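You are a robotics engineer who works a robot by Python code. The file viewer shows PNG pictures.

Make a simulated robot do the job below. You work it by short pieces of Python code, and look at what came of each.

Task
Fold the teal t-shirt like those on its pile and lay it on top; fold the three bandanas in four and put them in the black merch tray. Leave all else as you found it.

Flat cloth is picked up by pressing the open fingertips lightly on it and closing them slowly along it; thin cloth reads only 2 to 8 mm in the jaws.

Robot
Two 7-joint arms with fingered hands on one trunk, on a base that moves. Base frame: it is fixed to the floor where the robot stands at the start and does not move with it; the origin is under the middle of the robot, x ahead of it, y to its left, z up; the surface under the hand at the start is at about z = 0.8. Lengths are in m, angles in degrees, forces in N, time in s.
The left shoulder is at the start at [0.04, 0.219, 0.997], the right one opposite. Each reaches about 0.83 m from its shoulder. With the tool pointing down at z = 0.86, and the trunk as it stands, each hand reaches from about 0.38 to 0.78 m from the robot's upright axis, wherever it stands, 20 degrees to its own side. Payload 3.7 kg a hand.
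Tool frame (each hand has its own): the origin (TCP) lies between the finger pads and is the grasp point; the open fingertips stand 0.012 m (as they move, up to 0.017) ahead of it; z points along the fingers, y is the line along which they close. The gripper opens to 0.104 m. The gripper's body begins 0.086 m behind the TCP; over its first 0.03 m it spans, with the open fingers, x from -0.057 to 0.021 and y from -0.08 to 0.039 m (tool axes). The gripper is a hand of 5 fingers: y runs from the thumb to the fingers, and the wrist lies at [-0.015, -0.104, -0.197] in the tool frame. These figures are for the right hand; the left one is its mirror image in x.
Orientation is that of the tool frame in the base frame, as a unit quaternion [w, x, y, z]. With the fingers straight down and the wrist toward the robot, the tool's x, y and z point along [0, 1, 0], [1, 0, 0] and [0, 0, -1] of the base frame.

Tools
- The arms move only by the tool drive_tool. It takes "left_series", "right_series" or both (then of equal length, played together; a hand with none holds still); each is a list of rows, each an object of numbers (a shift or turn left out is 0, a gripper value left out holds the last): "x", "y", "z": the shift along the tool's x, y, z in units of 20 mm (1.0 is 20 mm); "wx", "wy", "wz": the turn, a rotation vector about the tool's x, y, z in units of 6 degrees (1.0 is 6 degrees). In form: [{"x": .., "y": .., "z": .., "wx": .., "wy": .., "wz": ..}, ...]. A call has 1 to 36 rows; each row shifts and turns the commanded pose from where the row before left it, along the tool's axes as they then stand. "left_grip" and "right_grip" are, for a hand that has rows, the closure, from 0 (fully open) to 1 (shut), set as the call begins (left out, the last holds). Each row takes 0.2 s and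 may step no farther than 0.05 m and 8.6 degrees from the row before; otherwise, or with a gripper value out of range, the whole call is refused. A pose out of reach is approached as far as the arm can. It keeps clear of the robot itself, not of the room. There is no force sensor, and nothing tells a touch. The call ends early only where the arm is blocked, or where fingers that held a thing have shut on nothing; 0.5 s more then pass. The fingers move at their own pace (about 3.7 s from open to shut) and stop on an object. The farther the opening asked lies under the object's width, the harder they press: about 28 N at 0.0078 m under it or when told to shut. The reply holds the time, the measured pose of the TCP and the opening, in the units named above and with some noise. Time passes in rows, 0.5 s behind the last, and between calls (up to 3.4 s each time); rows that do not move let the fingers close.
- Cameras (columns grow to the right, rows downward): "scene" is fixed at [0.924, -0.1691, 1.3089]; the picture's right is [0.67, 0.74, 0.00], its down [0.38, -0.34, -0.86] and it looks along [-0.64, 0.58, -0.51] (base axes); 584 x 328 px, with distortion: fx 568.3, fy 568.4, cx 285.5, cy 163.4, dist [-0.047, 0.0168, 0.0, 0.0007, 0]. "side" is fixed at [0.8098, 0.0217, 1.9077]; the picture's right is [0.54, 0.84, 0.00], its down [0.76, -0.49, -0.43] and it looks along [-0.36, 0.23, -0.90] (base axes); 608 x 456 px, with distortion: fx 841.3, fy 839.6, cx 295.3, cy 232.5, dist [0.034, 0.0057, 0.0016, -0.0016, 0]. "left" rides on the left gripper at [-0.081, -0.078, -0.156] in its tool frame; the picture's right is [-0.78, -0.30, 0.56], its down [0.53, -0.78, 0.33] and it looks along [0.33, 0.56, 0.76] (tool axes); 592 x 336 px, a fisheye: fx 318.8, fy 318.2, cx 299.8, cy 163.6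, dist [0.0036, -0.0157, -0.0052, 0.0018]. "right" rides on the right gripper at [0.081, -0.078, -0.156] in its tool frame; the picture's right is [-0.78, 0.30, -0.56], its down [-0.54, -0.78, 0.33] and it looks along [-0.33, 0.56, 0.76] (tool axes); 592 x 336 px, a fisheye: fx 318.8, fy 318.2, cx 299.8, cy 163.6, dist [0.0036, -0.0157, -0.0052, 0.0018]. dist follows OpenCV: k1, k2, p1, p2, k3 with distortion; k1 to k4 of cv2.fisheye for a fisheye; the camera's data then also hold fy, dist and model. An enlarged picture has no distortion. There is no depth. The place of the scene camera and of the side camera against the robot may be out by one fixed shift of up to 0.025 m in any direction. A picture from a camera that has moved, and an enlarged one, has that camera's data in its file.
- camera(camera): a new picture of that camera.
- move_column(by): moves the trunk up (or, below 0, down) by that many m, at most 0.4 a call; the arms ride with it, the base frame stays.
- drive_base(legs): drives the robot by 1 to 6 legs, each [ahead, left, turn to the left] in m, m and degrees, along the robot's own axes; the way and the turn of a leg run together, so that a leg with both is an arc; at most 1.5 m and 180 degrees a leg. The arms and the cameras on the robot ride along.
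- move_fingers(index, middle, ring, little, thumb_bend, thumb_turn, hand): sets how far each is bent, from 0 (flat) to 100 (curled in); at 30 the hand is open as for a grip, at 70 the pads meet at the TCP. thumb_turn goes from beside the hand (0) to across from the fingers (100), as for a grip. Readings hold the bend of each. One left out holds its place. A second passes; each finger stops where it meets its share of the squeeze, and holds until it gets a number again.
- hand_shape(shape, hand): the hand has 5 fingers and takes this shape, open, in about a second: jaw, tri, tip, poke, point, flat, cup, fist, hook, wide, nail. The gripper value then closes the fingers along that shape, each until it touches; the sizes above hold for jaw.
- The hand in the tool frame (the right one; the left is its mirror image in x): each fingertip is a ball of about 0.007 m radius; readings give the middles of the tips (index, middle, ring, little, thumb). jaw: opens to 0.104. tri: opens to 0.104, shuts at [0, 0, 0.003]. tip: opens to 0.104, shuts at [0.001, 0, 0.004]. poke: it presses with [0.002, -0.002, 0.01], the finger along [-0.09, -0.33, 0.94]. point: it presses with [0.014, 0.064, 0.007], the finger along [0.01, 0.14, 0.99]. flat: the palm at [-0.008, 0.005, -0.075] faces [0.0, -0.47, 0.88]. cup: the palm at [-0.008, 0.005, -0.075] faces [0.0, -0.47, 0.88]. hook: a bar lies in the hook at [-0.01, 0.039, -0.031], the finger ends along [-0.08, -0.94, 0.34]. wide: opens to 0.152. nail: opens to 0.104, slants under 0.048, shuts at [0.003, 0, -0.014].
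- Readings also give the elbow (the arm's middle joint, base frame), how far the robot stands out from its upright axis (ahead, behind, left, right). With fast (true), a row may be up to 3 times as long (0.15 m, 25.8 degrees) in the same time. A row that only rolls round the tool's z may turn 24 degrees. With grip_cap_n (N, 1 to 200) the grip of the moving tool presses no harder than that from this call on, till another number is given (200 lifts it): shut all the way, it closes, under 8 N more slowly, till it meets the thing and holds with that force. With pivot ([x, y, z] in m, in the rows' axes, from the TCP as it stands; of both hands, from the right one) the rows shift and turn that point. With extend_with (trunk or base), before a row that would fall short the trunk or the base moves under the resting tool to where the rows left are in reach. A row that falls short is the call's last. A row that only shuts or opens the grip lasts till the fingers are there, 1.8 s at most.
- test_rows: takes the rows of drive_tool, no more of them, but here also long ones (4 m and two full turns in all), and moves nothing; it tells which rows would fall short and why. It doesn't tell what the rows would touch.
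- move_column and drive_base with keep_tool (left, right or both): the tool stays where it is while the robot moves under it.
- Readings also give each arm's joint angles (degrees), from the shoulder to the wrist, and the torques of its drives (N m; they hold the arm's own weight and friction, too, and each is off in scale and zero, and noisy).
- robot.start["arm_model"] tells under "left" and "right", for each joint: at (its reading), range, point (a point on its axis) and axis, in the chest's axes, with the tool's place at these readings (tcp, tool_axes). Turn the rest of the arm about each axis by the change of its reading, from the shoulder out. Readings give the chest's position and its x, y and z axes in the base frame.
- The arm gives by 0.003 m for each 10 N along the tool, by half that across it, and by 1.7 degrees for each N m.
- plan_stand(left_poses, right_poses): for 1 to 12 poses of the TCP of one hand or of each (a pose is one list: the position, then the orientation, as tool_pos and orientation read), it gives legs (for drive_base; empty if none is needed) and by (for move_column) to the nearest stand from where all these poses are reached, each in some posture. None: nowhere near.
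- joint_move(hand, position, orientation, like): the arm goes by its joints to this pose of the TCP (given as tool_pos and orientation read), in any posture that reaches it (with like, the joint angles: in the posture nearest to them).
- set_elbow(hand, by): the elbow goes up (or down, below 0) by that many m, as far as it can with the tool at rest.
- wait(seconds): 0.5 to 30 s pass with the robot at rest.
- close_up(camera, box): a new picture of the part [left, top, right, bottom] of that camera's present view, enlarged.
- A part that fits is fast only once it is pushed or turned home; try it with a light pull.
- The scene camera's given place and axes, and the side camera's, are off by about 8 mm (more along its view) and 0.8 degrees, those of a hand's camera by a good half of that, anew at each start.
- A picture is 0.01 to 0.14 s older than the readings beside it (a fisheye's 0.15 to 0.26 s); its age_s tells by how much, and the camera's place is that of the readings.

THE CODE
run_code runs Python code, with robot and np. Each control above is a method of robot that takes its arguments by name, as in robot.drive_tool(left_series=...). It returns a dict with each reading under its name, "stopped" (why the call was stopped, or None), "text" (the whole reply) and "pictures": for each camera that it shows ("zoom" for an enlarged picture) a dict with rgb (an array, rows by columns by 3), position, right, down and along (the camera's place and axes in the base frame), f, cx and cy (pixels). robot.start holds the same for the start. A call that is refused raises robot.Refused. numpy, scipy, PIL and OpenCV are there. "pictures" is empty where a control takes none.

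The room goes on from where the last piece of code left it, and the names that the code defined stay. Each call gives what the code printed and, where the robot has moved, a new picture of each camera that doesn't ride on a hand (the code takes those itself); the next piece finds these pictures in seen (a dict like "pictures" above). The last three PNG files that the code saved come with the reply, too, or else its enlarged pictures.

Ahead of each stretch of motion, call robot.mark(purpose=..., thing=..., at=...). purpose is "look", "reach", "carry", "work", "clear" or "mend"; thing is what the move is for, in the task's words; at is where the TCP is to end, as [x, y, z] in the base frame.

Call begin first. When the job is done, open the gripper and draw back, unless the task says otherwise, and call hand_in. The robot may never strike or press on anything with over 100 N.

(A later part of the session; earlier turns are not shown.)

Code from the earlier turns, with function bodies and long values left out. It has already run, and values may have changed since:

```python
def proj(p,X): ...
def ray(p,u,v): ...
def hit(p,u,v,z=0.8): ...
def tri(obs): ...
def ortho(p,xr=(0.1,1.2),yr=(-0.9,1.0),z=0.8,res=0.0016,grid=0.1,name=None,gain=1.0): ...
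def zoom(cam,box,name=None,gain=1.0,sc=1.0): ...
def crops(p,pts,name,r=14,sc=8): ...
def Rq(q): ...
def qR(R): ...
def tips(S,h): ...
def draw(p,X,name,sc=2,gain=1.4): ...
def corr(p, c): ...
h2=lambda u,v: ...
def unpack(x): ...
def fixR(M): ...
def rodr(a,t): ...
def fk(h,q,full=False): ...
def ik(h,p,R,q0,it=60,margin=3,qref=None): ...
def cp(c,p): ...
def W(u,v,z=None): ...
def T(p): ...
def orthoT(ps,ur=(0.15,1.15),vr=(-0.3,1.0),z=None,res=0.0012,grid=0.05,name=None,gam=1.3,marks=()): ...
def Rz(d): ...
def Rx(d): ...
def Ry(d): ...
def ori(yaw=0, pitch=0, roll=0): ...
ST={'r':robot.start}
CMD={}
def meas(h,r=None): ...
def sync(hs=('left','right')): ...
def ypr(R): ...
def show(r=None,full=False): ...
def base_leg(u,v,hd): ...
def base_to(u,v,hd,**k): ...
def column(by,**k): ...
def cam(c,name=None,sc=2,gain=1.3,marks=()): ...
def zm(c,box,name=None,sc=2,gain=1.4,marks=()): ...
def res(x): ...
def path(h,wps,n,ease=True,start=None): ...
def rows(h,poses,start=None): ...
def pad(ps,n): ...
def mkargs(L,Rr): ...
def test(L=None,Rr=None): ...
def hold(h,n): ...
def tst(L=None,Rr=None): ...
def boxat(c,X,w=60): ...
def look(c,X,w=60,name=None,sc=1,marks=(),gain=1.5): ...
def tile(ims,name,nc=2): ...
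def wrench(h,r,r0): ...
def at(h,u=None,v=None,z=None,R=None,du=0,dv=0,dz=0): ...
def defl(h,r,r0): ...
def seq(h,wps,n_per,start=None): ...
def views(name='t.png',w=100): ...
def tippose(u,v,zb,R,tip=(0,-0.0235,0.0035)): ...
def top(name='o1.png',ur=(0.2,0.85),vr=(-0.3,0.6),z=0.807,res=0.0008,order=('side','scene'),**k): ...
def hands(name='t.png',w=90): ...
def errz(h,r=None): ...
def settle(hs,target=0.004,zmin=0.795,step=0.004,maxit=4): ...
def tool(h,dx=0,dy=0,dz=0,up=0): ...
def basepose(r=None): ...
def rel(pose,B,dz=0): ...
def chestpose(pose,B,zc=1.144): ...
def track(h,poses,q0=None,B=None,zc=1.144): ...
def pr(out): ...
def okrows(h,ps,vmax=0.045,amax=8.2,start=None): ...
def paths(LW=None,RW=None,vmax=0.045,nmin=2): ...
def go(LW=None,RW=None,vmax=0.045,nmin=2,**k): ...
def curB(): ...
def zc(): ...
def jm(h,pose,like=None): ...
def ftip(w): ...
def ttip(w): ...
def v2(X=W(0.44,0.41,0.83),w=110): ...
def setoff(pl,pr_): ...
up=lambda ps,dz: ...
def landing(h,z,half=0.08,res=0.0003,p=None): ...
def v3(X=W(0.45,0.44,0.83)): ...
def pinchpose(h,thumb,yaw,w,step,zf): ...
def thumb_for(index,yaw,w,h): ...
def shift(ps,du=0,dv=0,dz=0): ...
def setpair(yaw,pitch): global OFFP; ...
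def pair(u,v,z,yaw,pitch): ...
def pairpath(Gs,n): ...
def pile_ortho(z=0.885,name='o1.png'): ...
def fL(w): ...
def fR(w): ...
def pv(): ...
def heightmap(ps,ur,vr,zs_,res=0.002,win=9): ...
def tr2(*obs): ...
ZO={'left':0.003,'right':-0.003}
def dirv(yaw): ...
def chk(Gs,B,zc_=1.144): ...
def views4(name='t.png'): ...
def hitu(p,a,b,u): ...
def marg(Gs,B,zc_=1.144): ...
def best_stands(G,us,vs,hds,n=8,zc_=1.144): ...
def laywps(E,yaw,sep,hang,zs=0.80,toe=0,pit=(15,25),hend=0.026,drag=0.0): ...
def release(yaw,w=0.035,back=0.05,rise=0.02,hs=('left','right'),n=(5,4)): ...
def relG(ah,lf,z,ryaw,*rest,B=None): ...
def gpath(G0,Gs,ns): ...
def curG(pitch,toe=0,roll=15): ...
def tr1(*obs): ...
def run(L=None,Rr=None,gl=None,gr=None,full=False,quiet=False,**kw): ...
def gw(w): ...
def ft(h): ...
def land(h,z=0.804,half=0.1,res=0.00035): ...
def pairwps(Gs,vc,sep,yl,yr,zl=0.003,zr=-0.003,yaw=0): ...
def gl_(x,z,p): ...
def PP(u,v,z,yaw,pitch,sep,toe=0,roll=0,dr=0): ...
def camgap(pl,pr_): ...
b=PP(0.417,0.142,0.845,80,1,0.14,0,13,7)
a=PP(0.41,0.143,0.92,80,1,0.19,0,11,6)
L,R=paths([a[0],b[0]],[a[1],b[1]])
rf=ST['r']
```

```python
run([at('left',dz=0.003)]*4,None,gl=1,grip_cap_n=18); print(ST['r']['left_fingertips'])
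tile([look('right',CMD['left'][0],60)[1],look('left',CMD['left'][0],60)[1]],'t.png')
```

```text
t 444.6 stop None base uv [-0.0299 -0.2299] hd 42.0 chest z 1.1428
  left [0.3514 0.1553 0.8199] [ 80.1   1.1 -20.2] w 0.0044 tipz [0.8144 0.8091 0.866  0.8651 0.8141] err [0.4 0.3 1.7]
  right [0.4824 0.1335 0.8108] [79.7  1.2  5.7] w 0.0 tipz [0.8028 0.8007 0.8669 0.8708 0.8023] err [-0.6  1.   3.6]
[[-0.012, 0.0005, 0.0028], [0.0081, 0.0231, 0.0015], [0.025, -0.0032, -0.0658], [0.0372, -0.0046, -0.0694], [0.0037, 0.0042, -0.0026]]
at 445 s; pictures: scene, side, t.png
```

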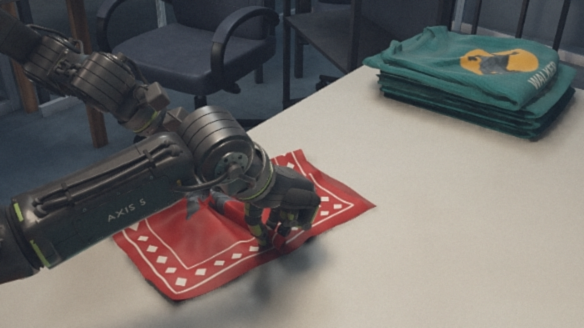

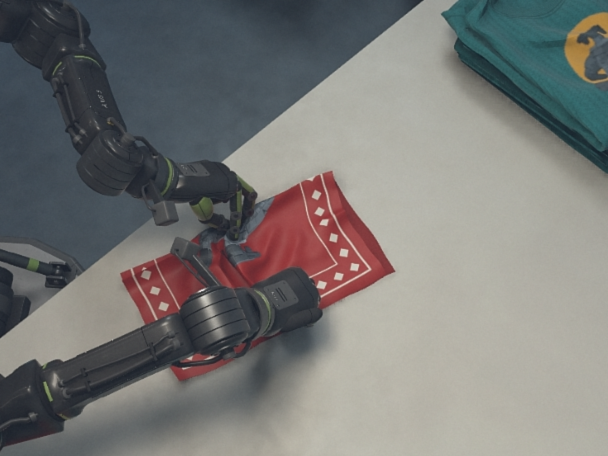

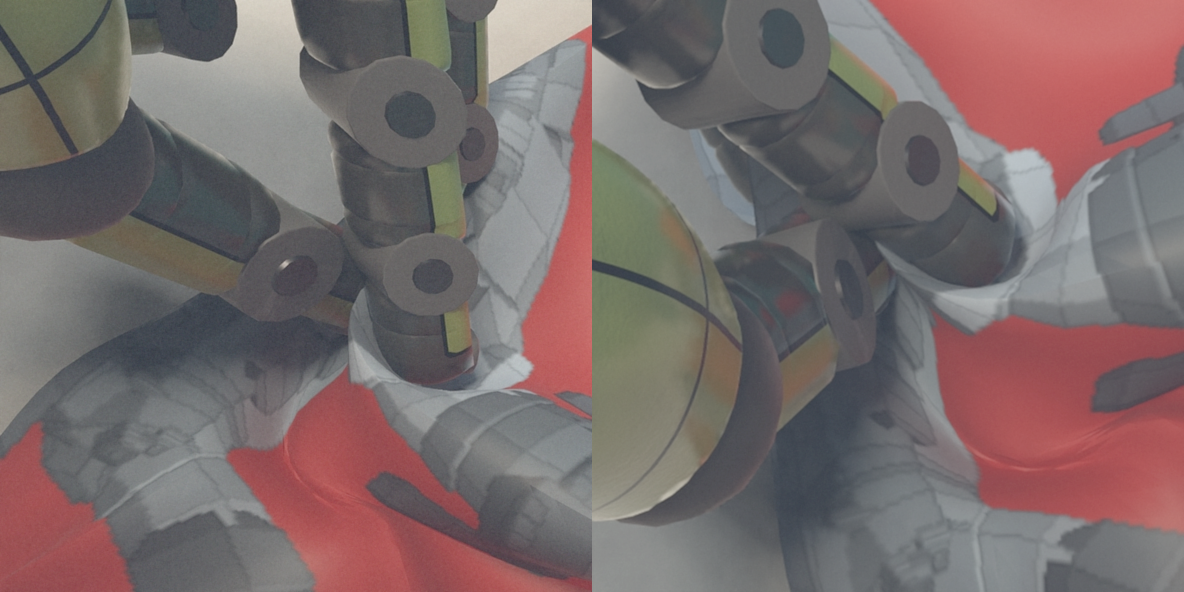

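```python
robot.mark(purpose='mend',thing='red bandana (pinch the fold side again)',at=list(W(0.353,0.156,0.817)))
Rl=ori(80,0.5)@Ry(-6); Rr=ori(80,1)@Ry(20)
L=path('left',[at('left',0.353,0.156,0.828,Rl)],8); R=path('right',[at('right',z=0.8145,R=Rr)],8); print(min(camgap(x,y) for x,y in zip(L,R)))
t=tst(L,R); assert 'short' not in t['text']
run(L,R,gl=gw(0.05),quiet=True); rf=ST['r']
a0=look('right',CMD['left'][0],70)[1]; a1=land('left',0.806,0.08,0.00028)
tile([a0,a1,look('side',W(0.44,0.14,0.81),185)[1]],'t.png'); show()
```

```text
0.04200655900328794
['every row is in reach']
t 447.1 stop None base uv [-0.0299 -0.2299] hd 42.0 chest z 1.1431
  left [0.3521 0.1569 0.8276] [80.1  0.7 -6.1] w 0.0501 tipz [0.8188 0.8167 0.8746 0.8784 0.8175] err [-0.9  0.9 -0.4]
  right [0.4824 0.1323 0.8152] [80.   1.2 19.8] w 0.0 tipz [0.8099 0.8033 0.8617 0.8624 0.8072] err [-0.6 -0.2  0.7]
at 447 s; pictures: scene, side, t.png
```

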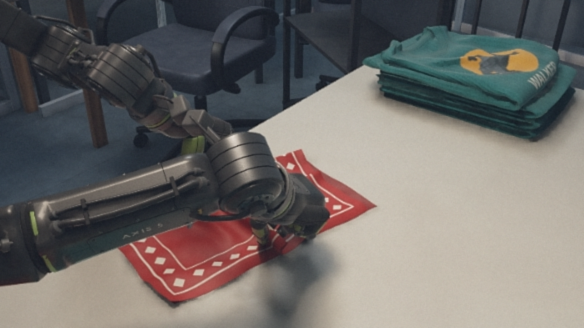

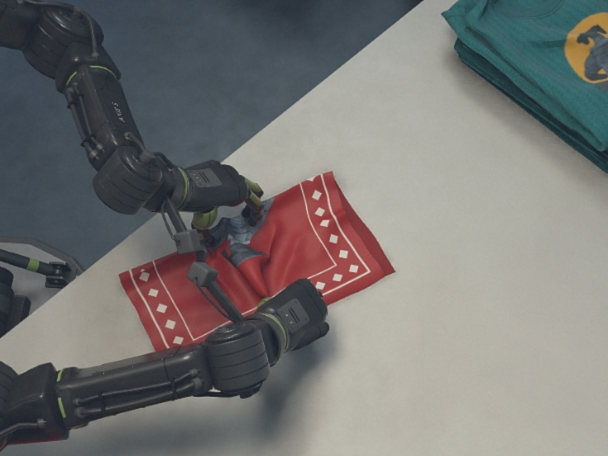

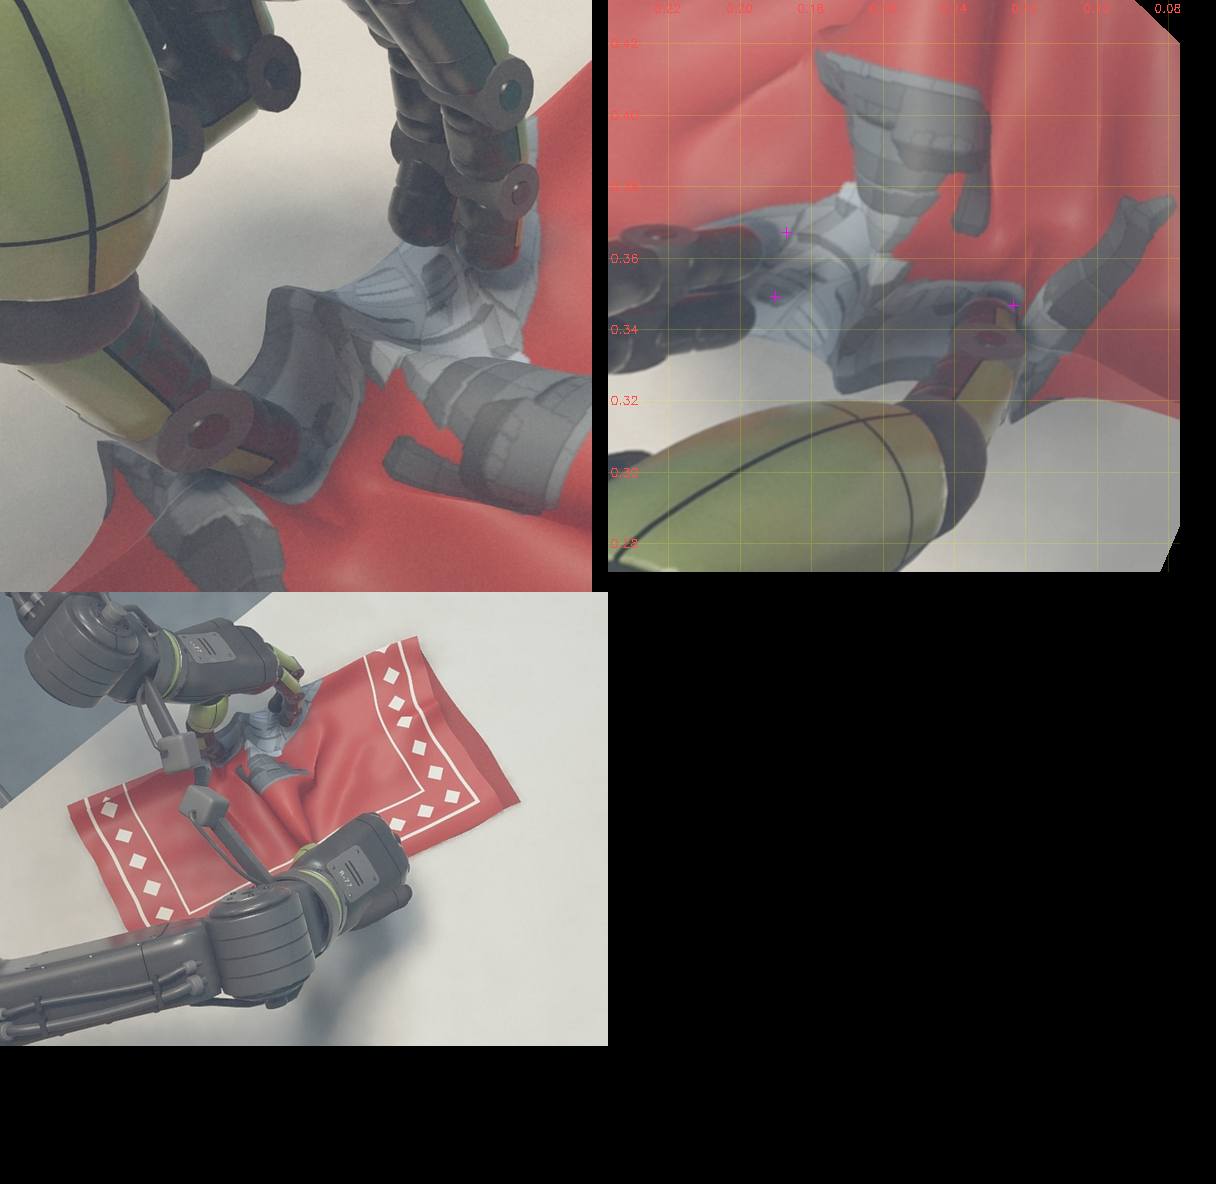

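```python
run(path('left',[at('left',0.353,0.152,0.8155)],3),None,quiet=True); print(errz('left'),wrench('left',ST['r'],rf))
run(hold('left',9),None,gl=1,grip_cap_n=16,quiet=True); print(ST['r']['left_fingertips'])
a0=look('right',CMD['left'][0],70)[1]
Rl=ori(80,0.5)@Ry(-14); Rr=ori(80,0.5)@Ry(16)
robot.mark(purpose='work',thing='red bandana (second fold)',at=list(W(0.355,0.153,0.89)))
L=path('left',[at('left',0.3545,0.153,0.893,Rl)],6); R=path('right',[at('right',0.482,0.1315,0.887,Rr)],6); print(min(camgap(x,y) for x,y in zip(L,R)))
run(L,R); print(ST['r']['left_fingertips'],ST['r']['right_fingertips'])
tile([a0,look('right',CMD['left'][0],70)[1],look('side',W(0.44,0.14,0.83),185)[1],look('scene',W(0.48,0.13,0.85),100)[1]],'t.png')
```

```text
0.0031999999999997586 [1.1 1.3 4.9]
[[-0.0117, 0.0006, 0.0026], [0.0074, 0.0039, 0.0041], [0.0253, -0.0043, -0.0657], [0.0364, -0.0059, -0.0702], [-0.0007, -0.0124, 0.0048]]
0.0429246037838127
t 454.2 stop None base uv [-0.0299 -0.23  ] hd 42.0 chest z 1.1426
  left [0.3536 0.154  0.893 ] [ 80.    0.5 -14.1] w 0.0 tipz [0.8853 0.8802 0.9435 0.9451 0.882 ] err [-0.9  1.  -0. ]
  right [0.4818 0.1311 0.8874] [79.9  0.5 16. ] w 0.0 tipz [0.8814 0.8748 0.9369 0.9385 0.8795] err [-0.2 -0.4  0.4]
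[[-0.0093, -0.0004, 0.0031], [0.0094, 0.0039, 0.0036], [0.0253, -0.0043, -0.0657], [0.0364, -0.0059, -0.0702], [0.0012, -0.013, 0.0037]] [[0.0106, -0.0021, 0.002], [-0.0085, -0.0035, 0.0034], [-0.025, -0.0035, -0.066], [-0.0373, -0.0047, -0.0712], [0.0022, -0.0179, 0.0014]]
at 454 s; pictures: scene, side, t.png
```

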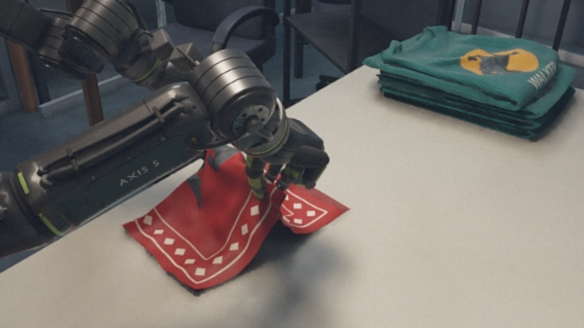

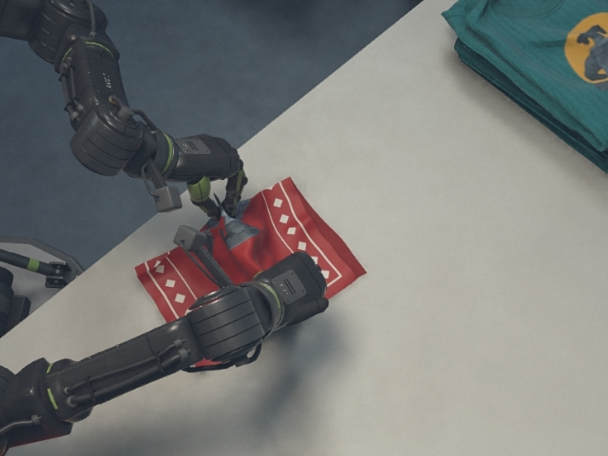

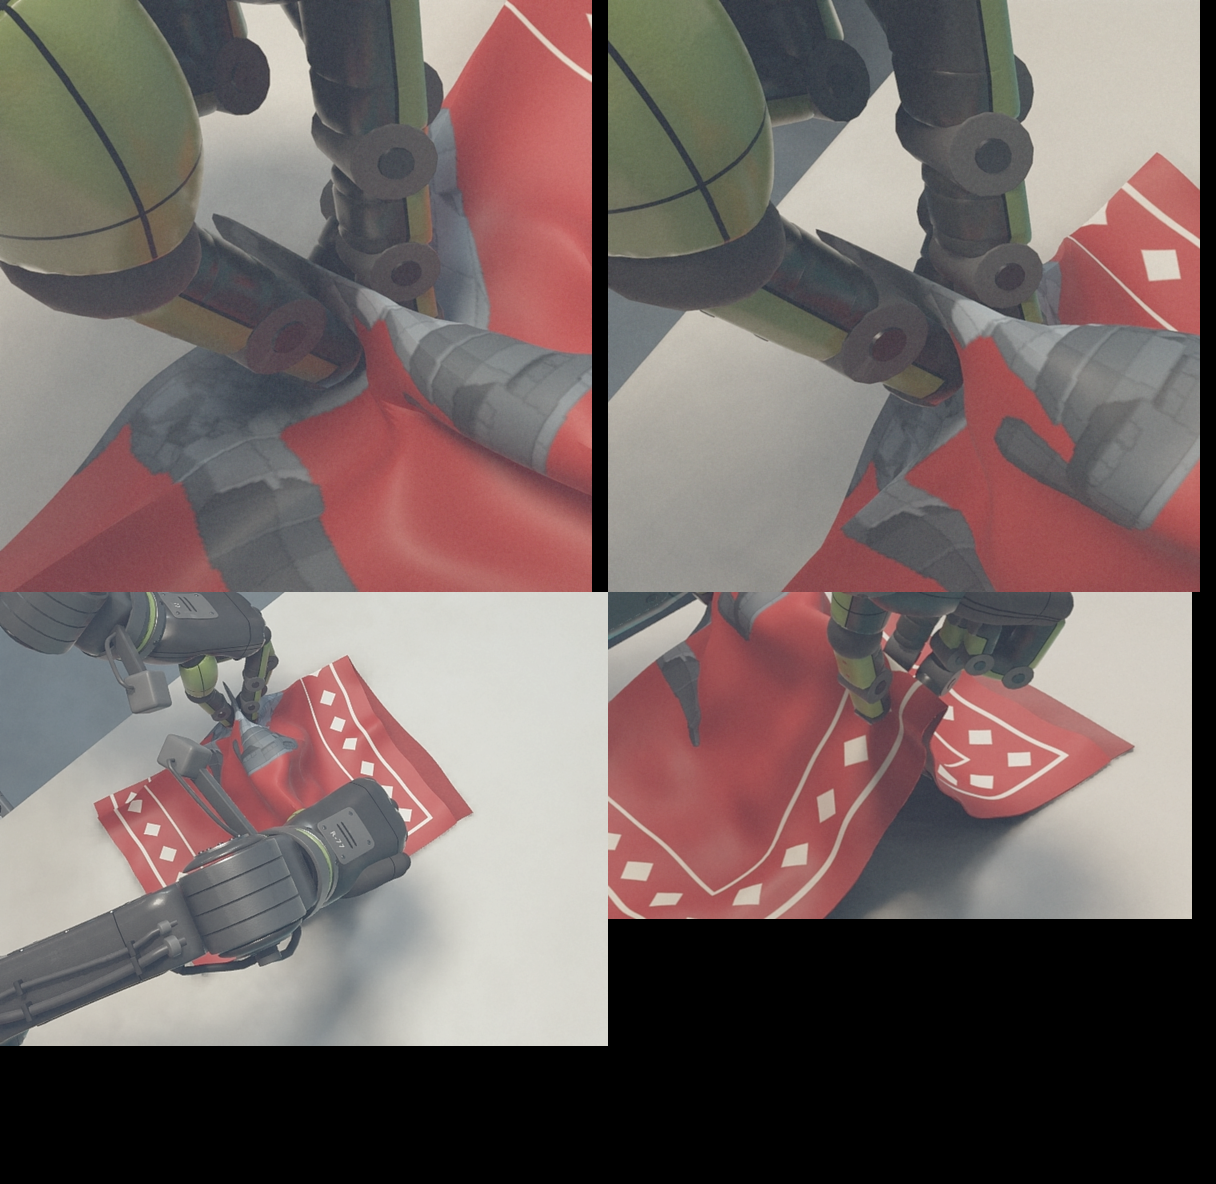

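```python
G0=curG(0.5,0,15)+(-1,); SEP=G0[5]; print(np.round(G0,3))
G1=relG(0.60,-0.04,1.095,10,18,SEP,0,16,0)
L,R=gpath(G0,[(G0[0]+0.005,G0[1],1.02,77,4,SEP,0,16,0),G1],[5,7]); t=tst(L,R); assert 'short' not in t['text']
run(L,R); robot.wait(seconds=0.5)
Xc=W(G1[0],G1[1],1.0)
tile([look('scene',Xc,190)[1],look('side',Xc,130)[1],look('left',Xc,130)[1],look('right',Xc,130)[1]],'t.png')
```

```text
[ 0.418  0.142  0.89  80.428  0.5    0.129  0.    15.    -1.   ]
['every row is in reach']
t 456.9 stop None base uv [-0.0299 -0.2299] hd 42.0 chest z 1.144
  left [0.3907 0.1822 1.0982] [ 51.8  18.2 -16. ] w 0.0 tipz [1.0905 1.0875 1.1433 1.144  1.0836] err [-1.   0.6  0.2]
  right [0.4925 0.1014 1.0923] [52.1 18.  16.1] w 0.0 tipz [1.0856 1.0789 1.138  1.1391 1.0777] err [-1.2 -0.5  0.3]
at 458 s; pictures: scene, side, t.png
```

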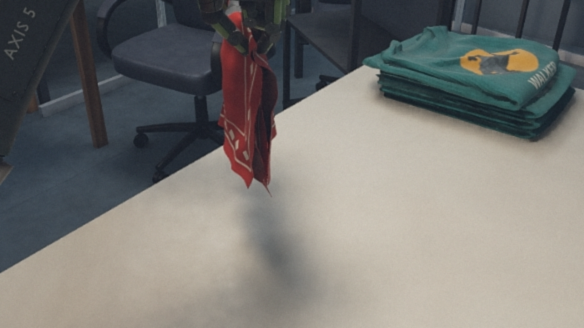

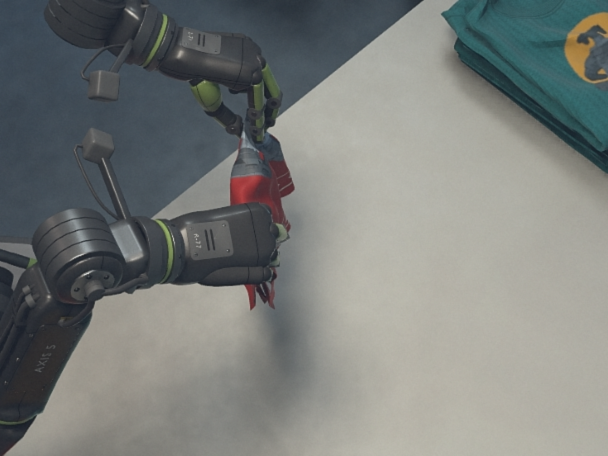

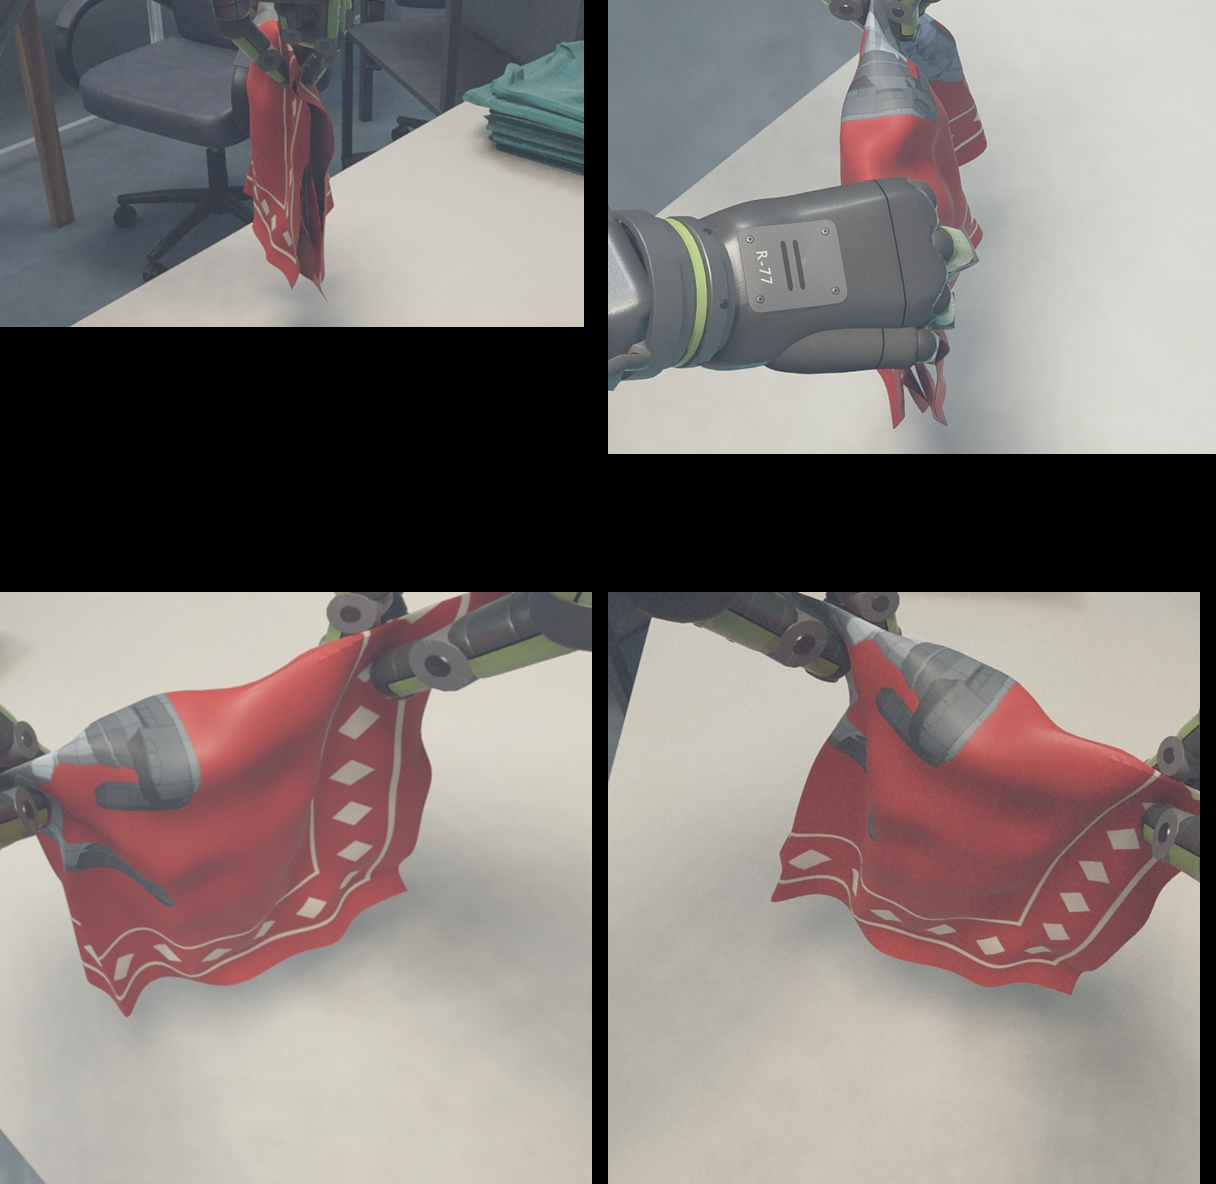

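```python
s_=cam('scene'); d_=cam('side')
print(tr1((s_,248,189),(d_,252,309)),tr1((s_,270,196),(d_,273,308)))
robot.mark(purpose='carry',thing='red bandana to the black merch tray',at=list(W(0.77,-0.685,0.85)))
base_to(0.145,-0.555,-10)
G0=curG(18,0,16); SEP=G0[5]; print(np.round(G0,3))
def trayG(u,z,p,v=-0.748): return (u,v,z,0,p,SEP,0,16)
for um in (0.96,0.95,0.94):
    L,R=gpath(G0,[trayG(0.86,1.08,36,-0.735),trayG(um,1.035,48),trayG(um,0.99,48),trayG(um-0.04,0.96,42),trayG(0.835,0.90,27),trayG(0.765,0.85,12)],[5,6,3,3,4,4]); print(um); tst(L,R)
```

```text
(array([0.489, 0.079, 0.918]), [0.0004, 0.0004]) (array([0.501, 0.103, 0.9  ]), [0.0003, 0.0003])
t 461.3 stop None base uv [ 0.1401 -0.5608] hd -11.0 chest z 1.1438
  left [ 0.7212 -0.6514  1.0974] [ -0.8  18.2 -16. ] w 0.0 tipz [1.0897 1.0867 1.1424 1.1431 1.0828] err [0. 0. 0.]
  right [ 0.7189 -0.781   1.0927] [-0.7 17.9 16.1] w 0.0 tipz [1.086  1.0793 1.1384 1.1395 1.0782] err [0. 0. 0.]
[ 0.72  -0.716  1.095 -1.007 18.     0.13   0.    16.   ]
0.96
['right hand would fall short: row 10, 11, 14 (row 10: the arm is stretched; short by 0.011 m and 1.0 degrees; another posture of the arm reaches the last pose; with extend_with the robot looks for a place from which the rows are in reach)']
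0.95
['right hand would fall short: row 11, 13, 14 (row 11: the arm is stretched; short by 0.006 m and 0.0 degrees; another posture of the arm reaches the last pose; with extend_with the robot looks for a place from which the rows are in reach)']
0.94
['every row is in reach']
at 462 s; pictures: scene, side
```

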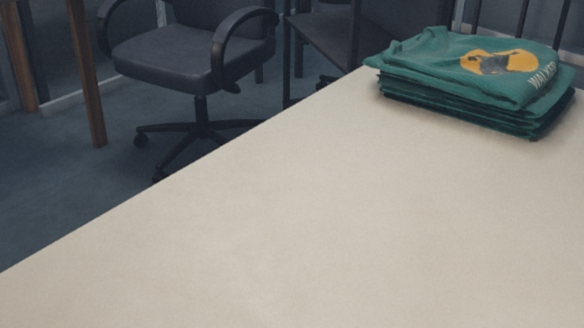

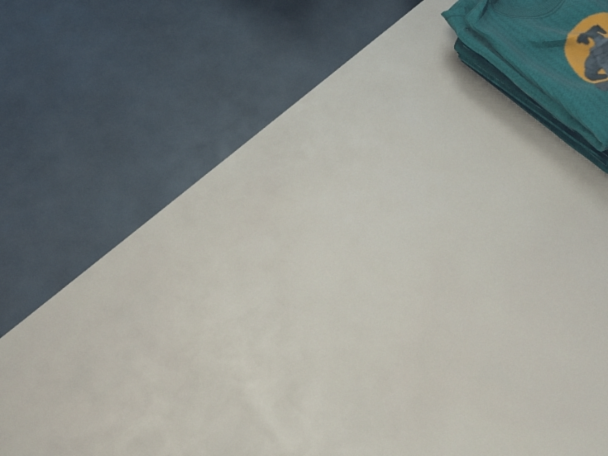

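```python
done=False
for um,pm in ((0.955,58),(0.95,58),(0.95,54),(0.945,56),(0.945,52),(0.94,48)):
    Gs=[trayG(0.86,1.08,38,-0.735),trayG(um,1.04,pm),trayG(um,1.0,pm),trayG(um-0.012,0.976,pm-3),trayG(um-0.055,0.952,42),trayG(0.82,0.893,24),trayG(0.752,0.842,6)]
    L,R=gpath(G0,Gs,[5,7,3,2,3,4,5]); t=robot.test_rows(**mkargs(L,R))
    if 'short' not in t['text'] and okrows('left',L,0.05,8.5) and okrows('right',R,0.05,8.5): done=True; break
print(um,pm,done); assert done
run(L,R)
zl=look('left',W(0.83,-0.75,0.81),150); zr=look('right',W(0.83,-0.75,0.81),150)
tile([zl[1],zr[1]],'t.png')
tile([orthoT(p,(0.68,1.0),(-0.91,-0.59),z=0.81,res=0.00055,grid=0.02,gam=1.6) for p in (zl[0],zr[0])],'o1.png')
```

```text
0.94 48 True
t 468.3 stop None base uv [ 0.14   -0.5609] hd -11.0 chest z 1.1451
  left [ 0.7519 -0.6831  0.8445] [ -0.1   5.9 -15.8] w 0.0 tipz [0.8378 0.8311 0.8931 0.8943 0.8324] err [-0.1  0.1 -0.5]
  right [ 0.7522 -0.8126  0.8383] [ 0.1  6.  15.9] w 0.0 tipz [0.8321 0.8254 0.8872 0.8887 0.828 ] err [ 0.2  0.3 -0.7]
at 468 s; pictures: scene, side, t.png, o1.png
```

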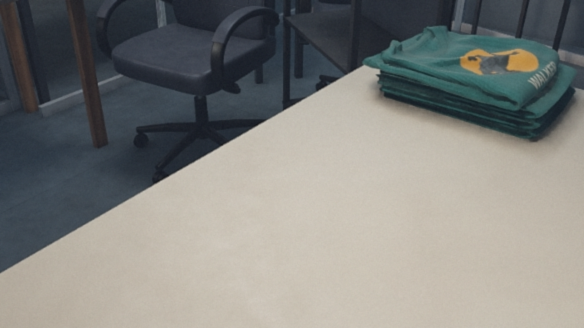

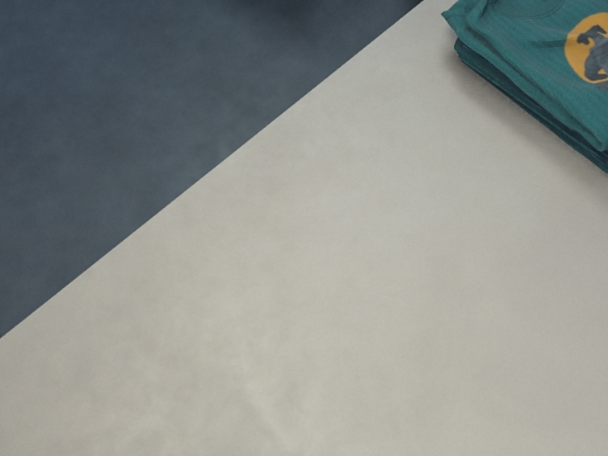

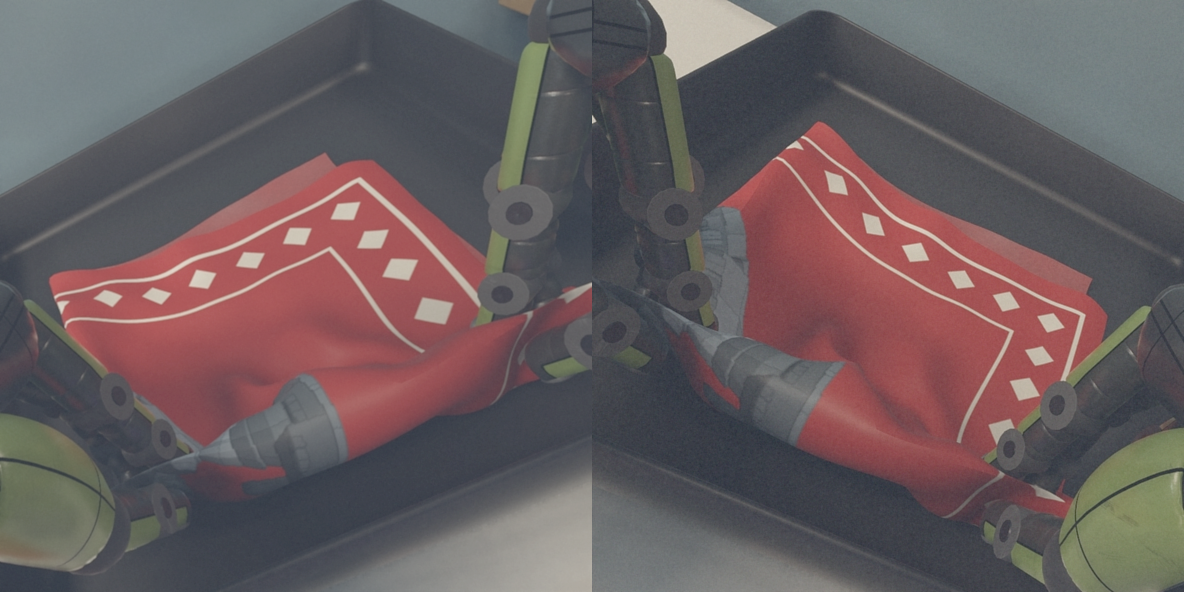

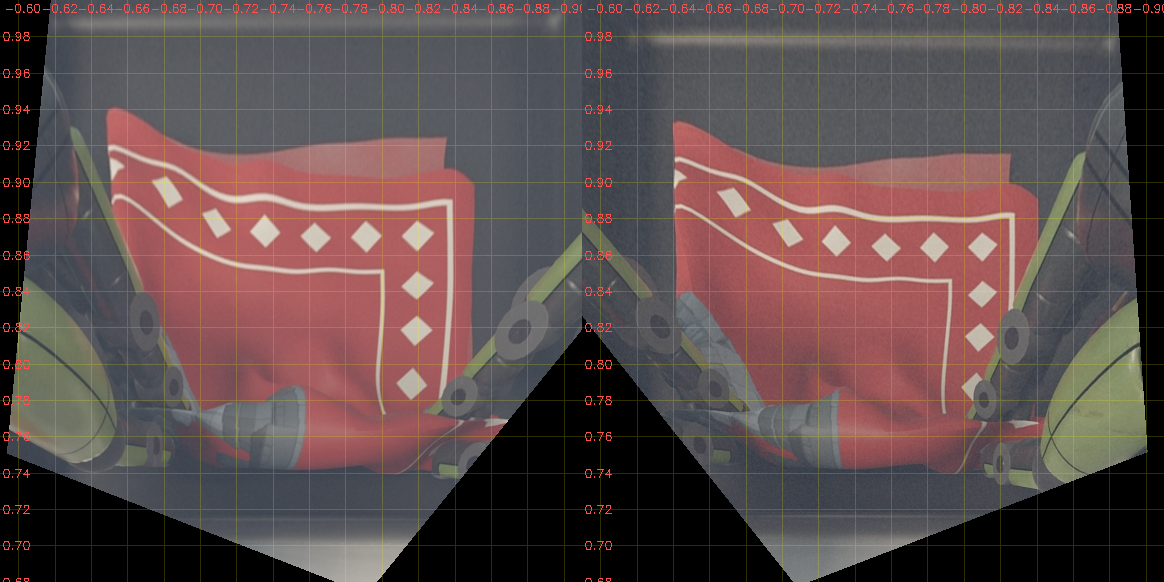

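```python
robot.mark(purpose='clear',thing='red bandana',at=list(W(0.70,-0.62,1.02)))
G0=curG(6,0,16)
L,R=gpath(G0,[trayG(0.759,0.843,5),trayG(0.748,0.875,8),(0.735,-0.748,0.93,0,10,0.16,0,12)],[5,2,2]); t=tst(L,R); assert 'short' not in t['text']
run(L,R,gl=gw(0.03),gr=gw(0.03),quiet=True)
go([at('left',0.70,-0.58,1.03,ori(-35,5))],[at('right',0.70,-0.86,1.03,ori(15,5))],gl=gw(0.05),gr=gw(0.05))
zl=look('left',W(0.82,-0.75,0.81),110); zr=look('right',W(0.82,-0.75,0.81),110)
tile([zl[1],zr[1],draw(cam('left'),[],None,1),draw(cam('right'),[],None,1)],'t.png')
tile([orthoT(p,(0.68,1.0),(-0.91,-0.59),z=0.81,res=0.00055,grid=0.02,gam=1.6) for p in (zl[0],zr[0])],'o1.png')
```

```text
['every row is in reach']
t 472.5 stop None base uv [ 0.14   -0.5609] hd -11.0 chest z 1.1446
  left [ 0.7003 -0.5799  1.0293] [-34.9   5.    0.1] w 0.049 tipz [1.0212 1.021  1.0773 1.0827 1.0164] err [ 0.3  0.1 -0.7]
  right [ 0.7003 -0.8592  1.0298] [15.   5.1  0.1] w 0.0492 tipz [1.0218 1.0218 1.0766 1.0843 1.0165] err [ 0.3  0.8 -0.2]
at 473 s; pictures: scene, side, t.png, o1.png
```

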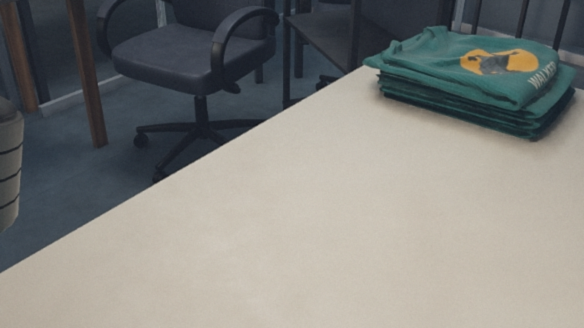

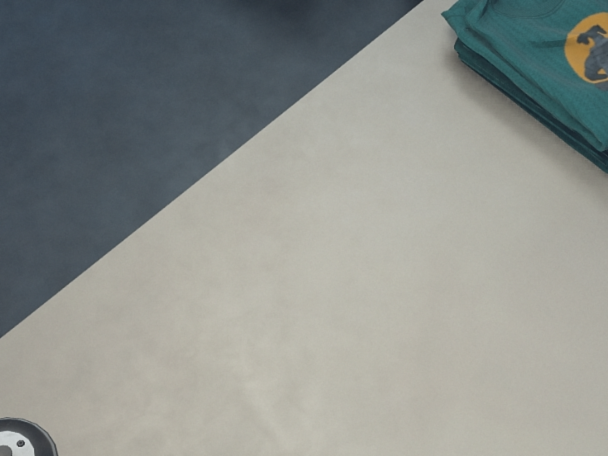

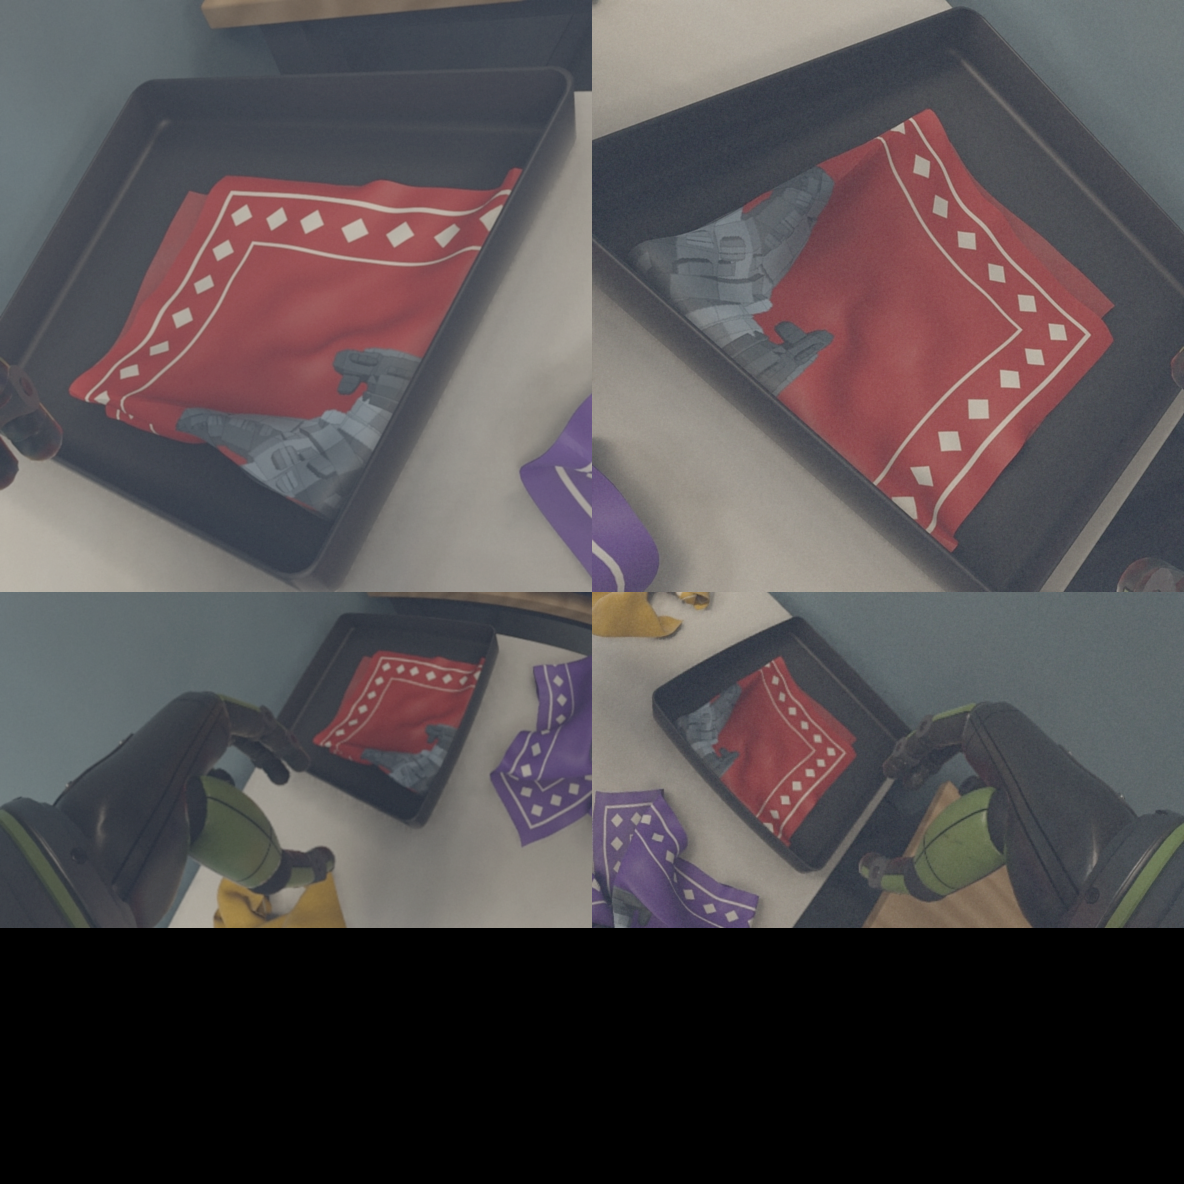

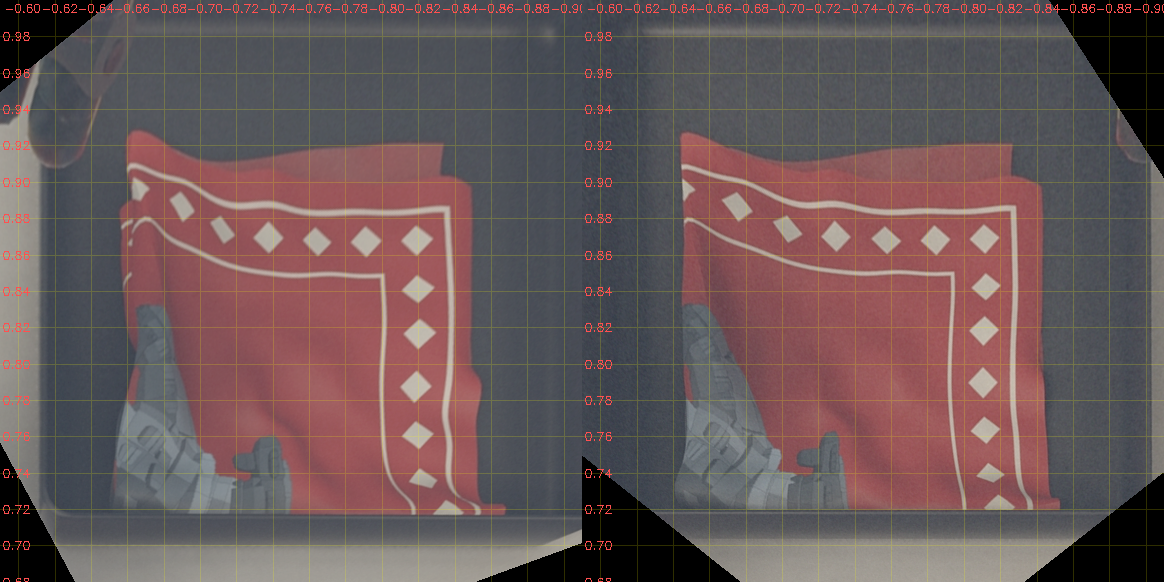

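```python
robot.mark(purpose='reach',thing='purple bandana',at=list(W(0.58,-0.69,0.83)))
base_to(-0.05,-0.60,-11)
zl=look('left',W(0.53,-0.78,0.82),95); zr=look('right',W(0.53,-0.78,0.82),110)
draw(zl[0],[],'a.png',2,1.5); draw(zr[0],[],'b.png',2,1.5)
tile([orthoT(p,(0.37,0.70),(-0.94,-0.61),z=0.81,res=0.00055,grid=0.02,gam=1.6) for p in (zl[0],zr[0])],'o1.png')
```

```text
t 474.7 stop None base uv [-0.0478 -0.6013] hd -10.9 chest z 1.1443
  left [ 0.5135 -0.6211  1.0301] [-34.8   5.1  -0. ] w 0.049 tipz [1.0221 1.0219 1.0781 1.0835 1.0171] err [0. 0. 0.]
  right [ 0.5132 -0.901   1.0296] [15.   5.1  0.1] w 0.0492 tipz [1.0216 1.0216 1.0764 1.0841 1.0163] err [0. 0. 0.]
at 475 s; pictures: scene, side, a.png, b.png, o1.png
```

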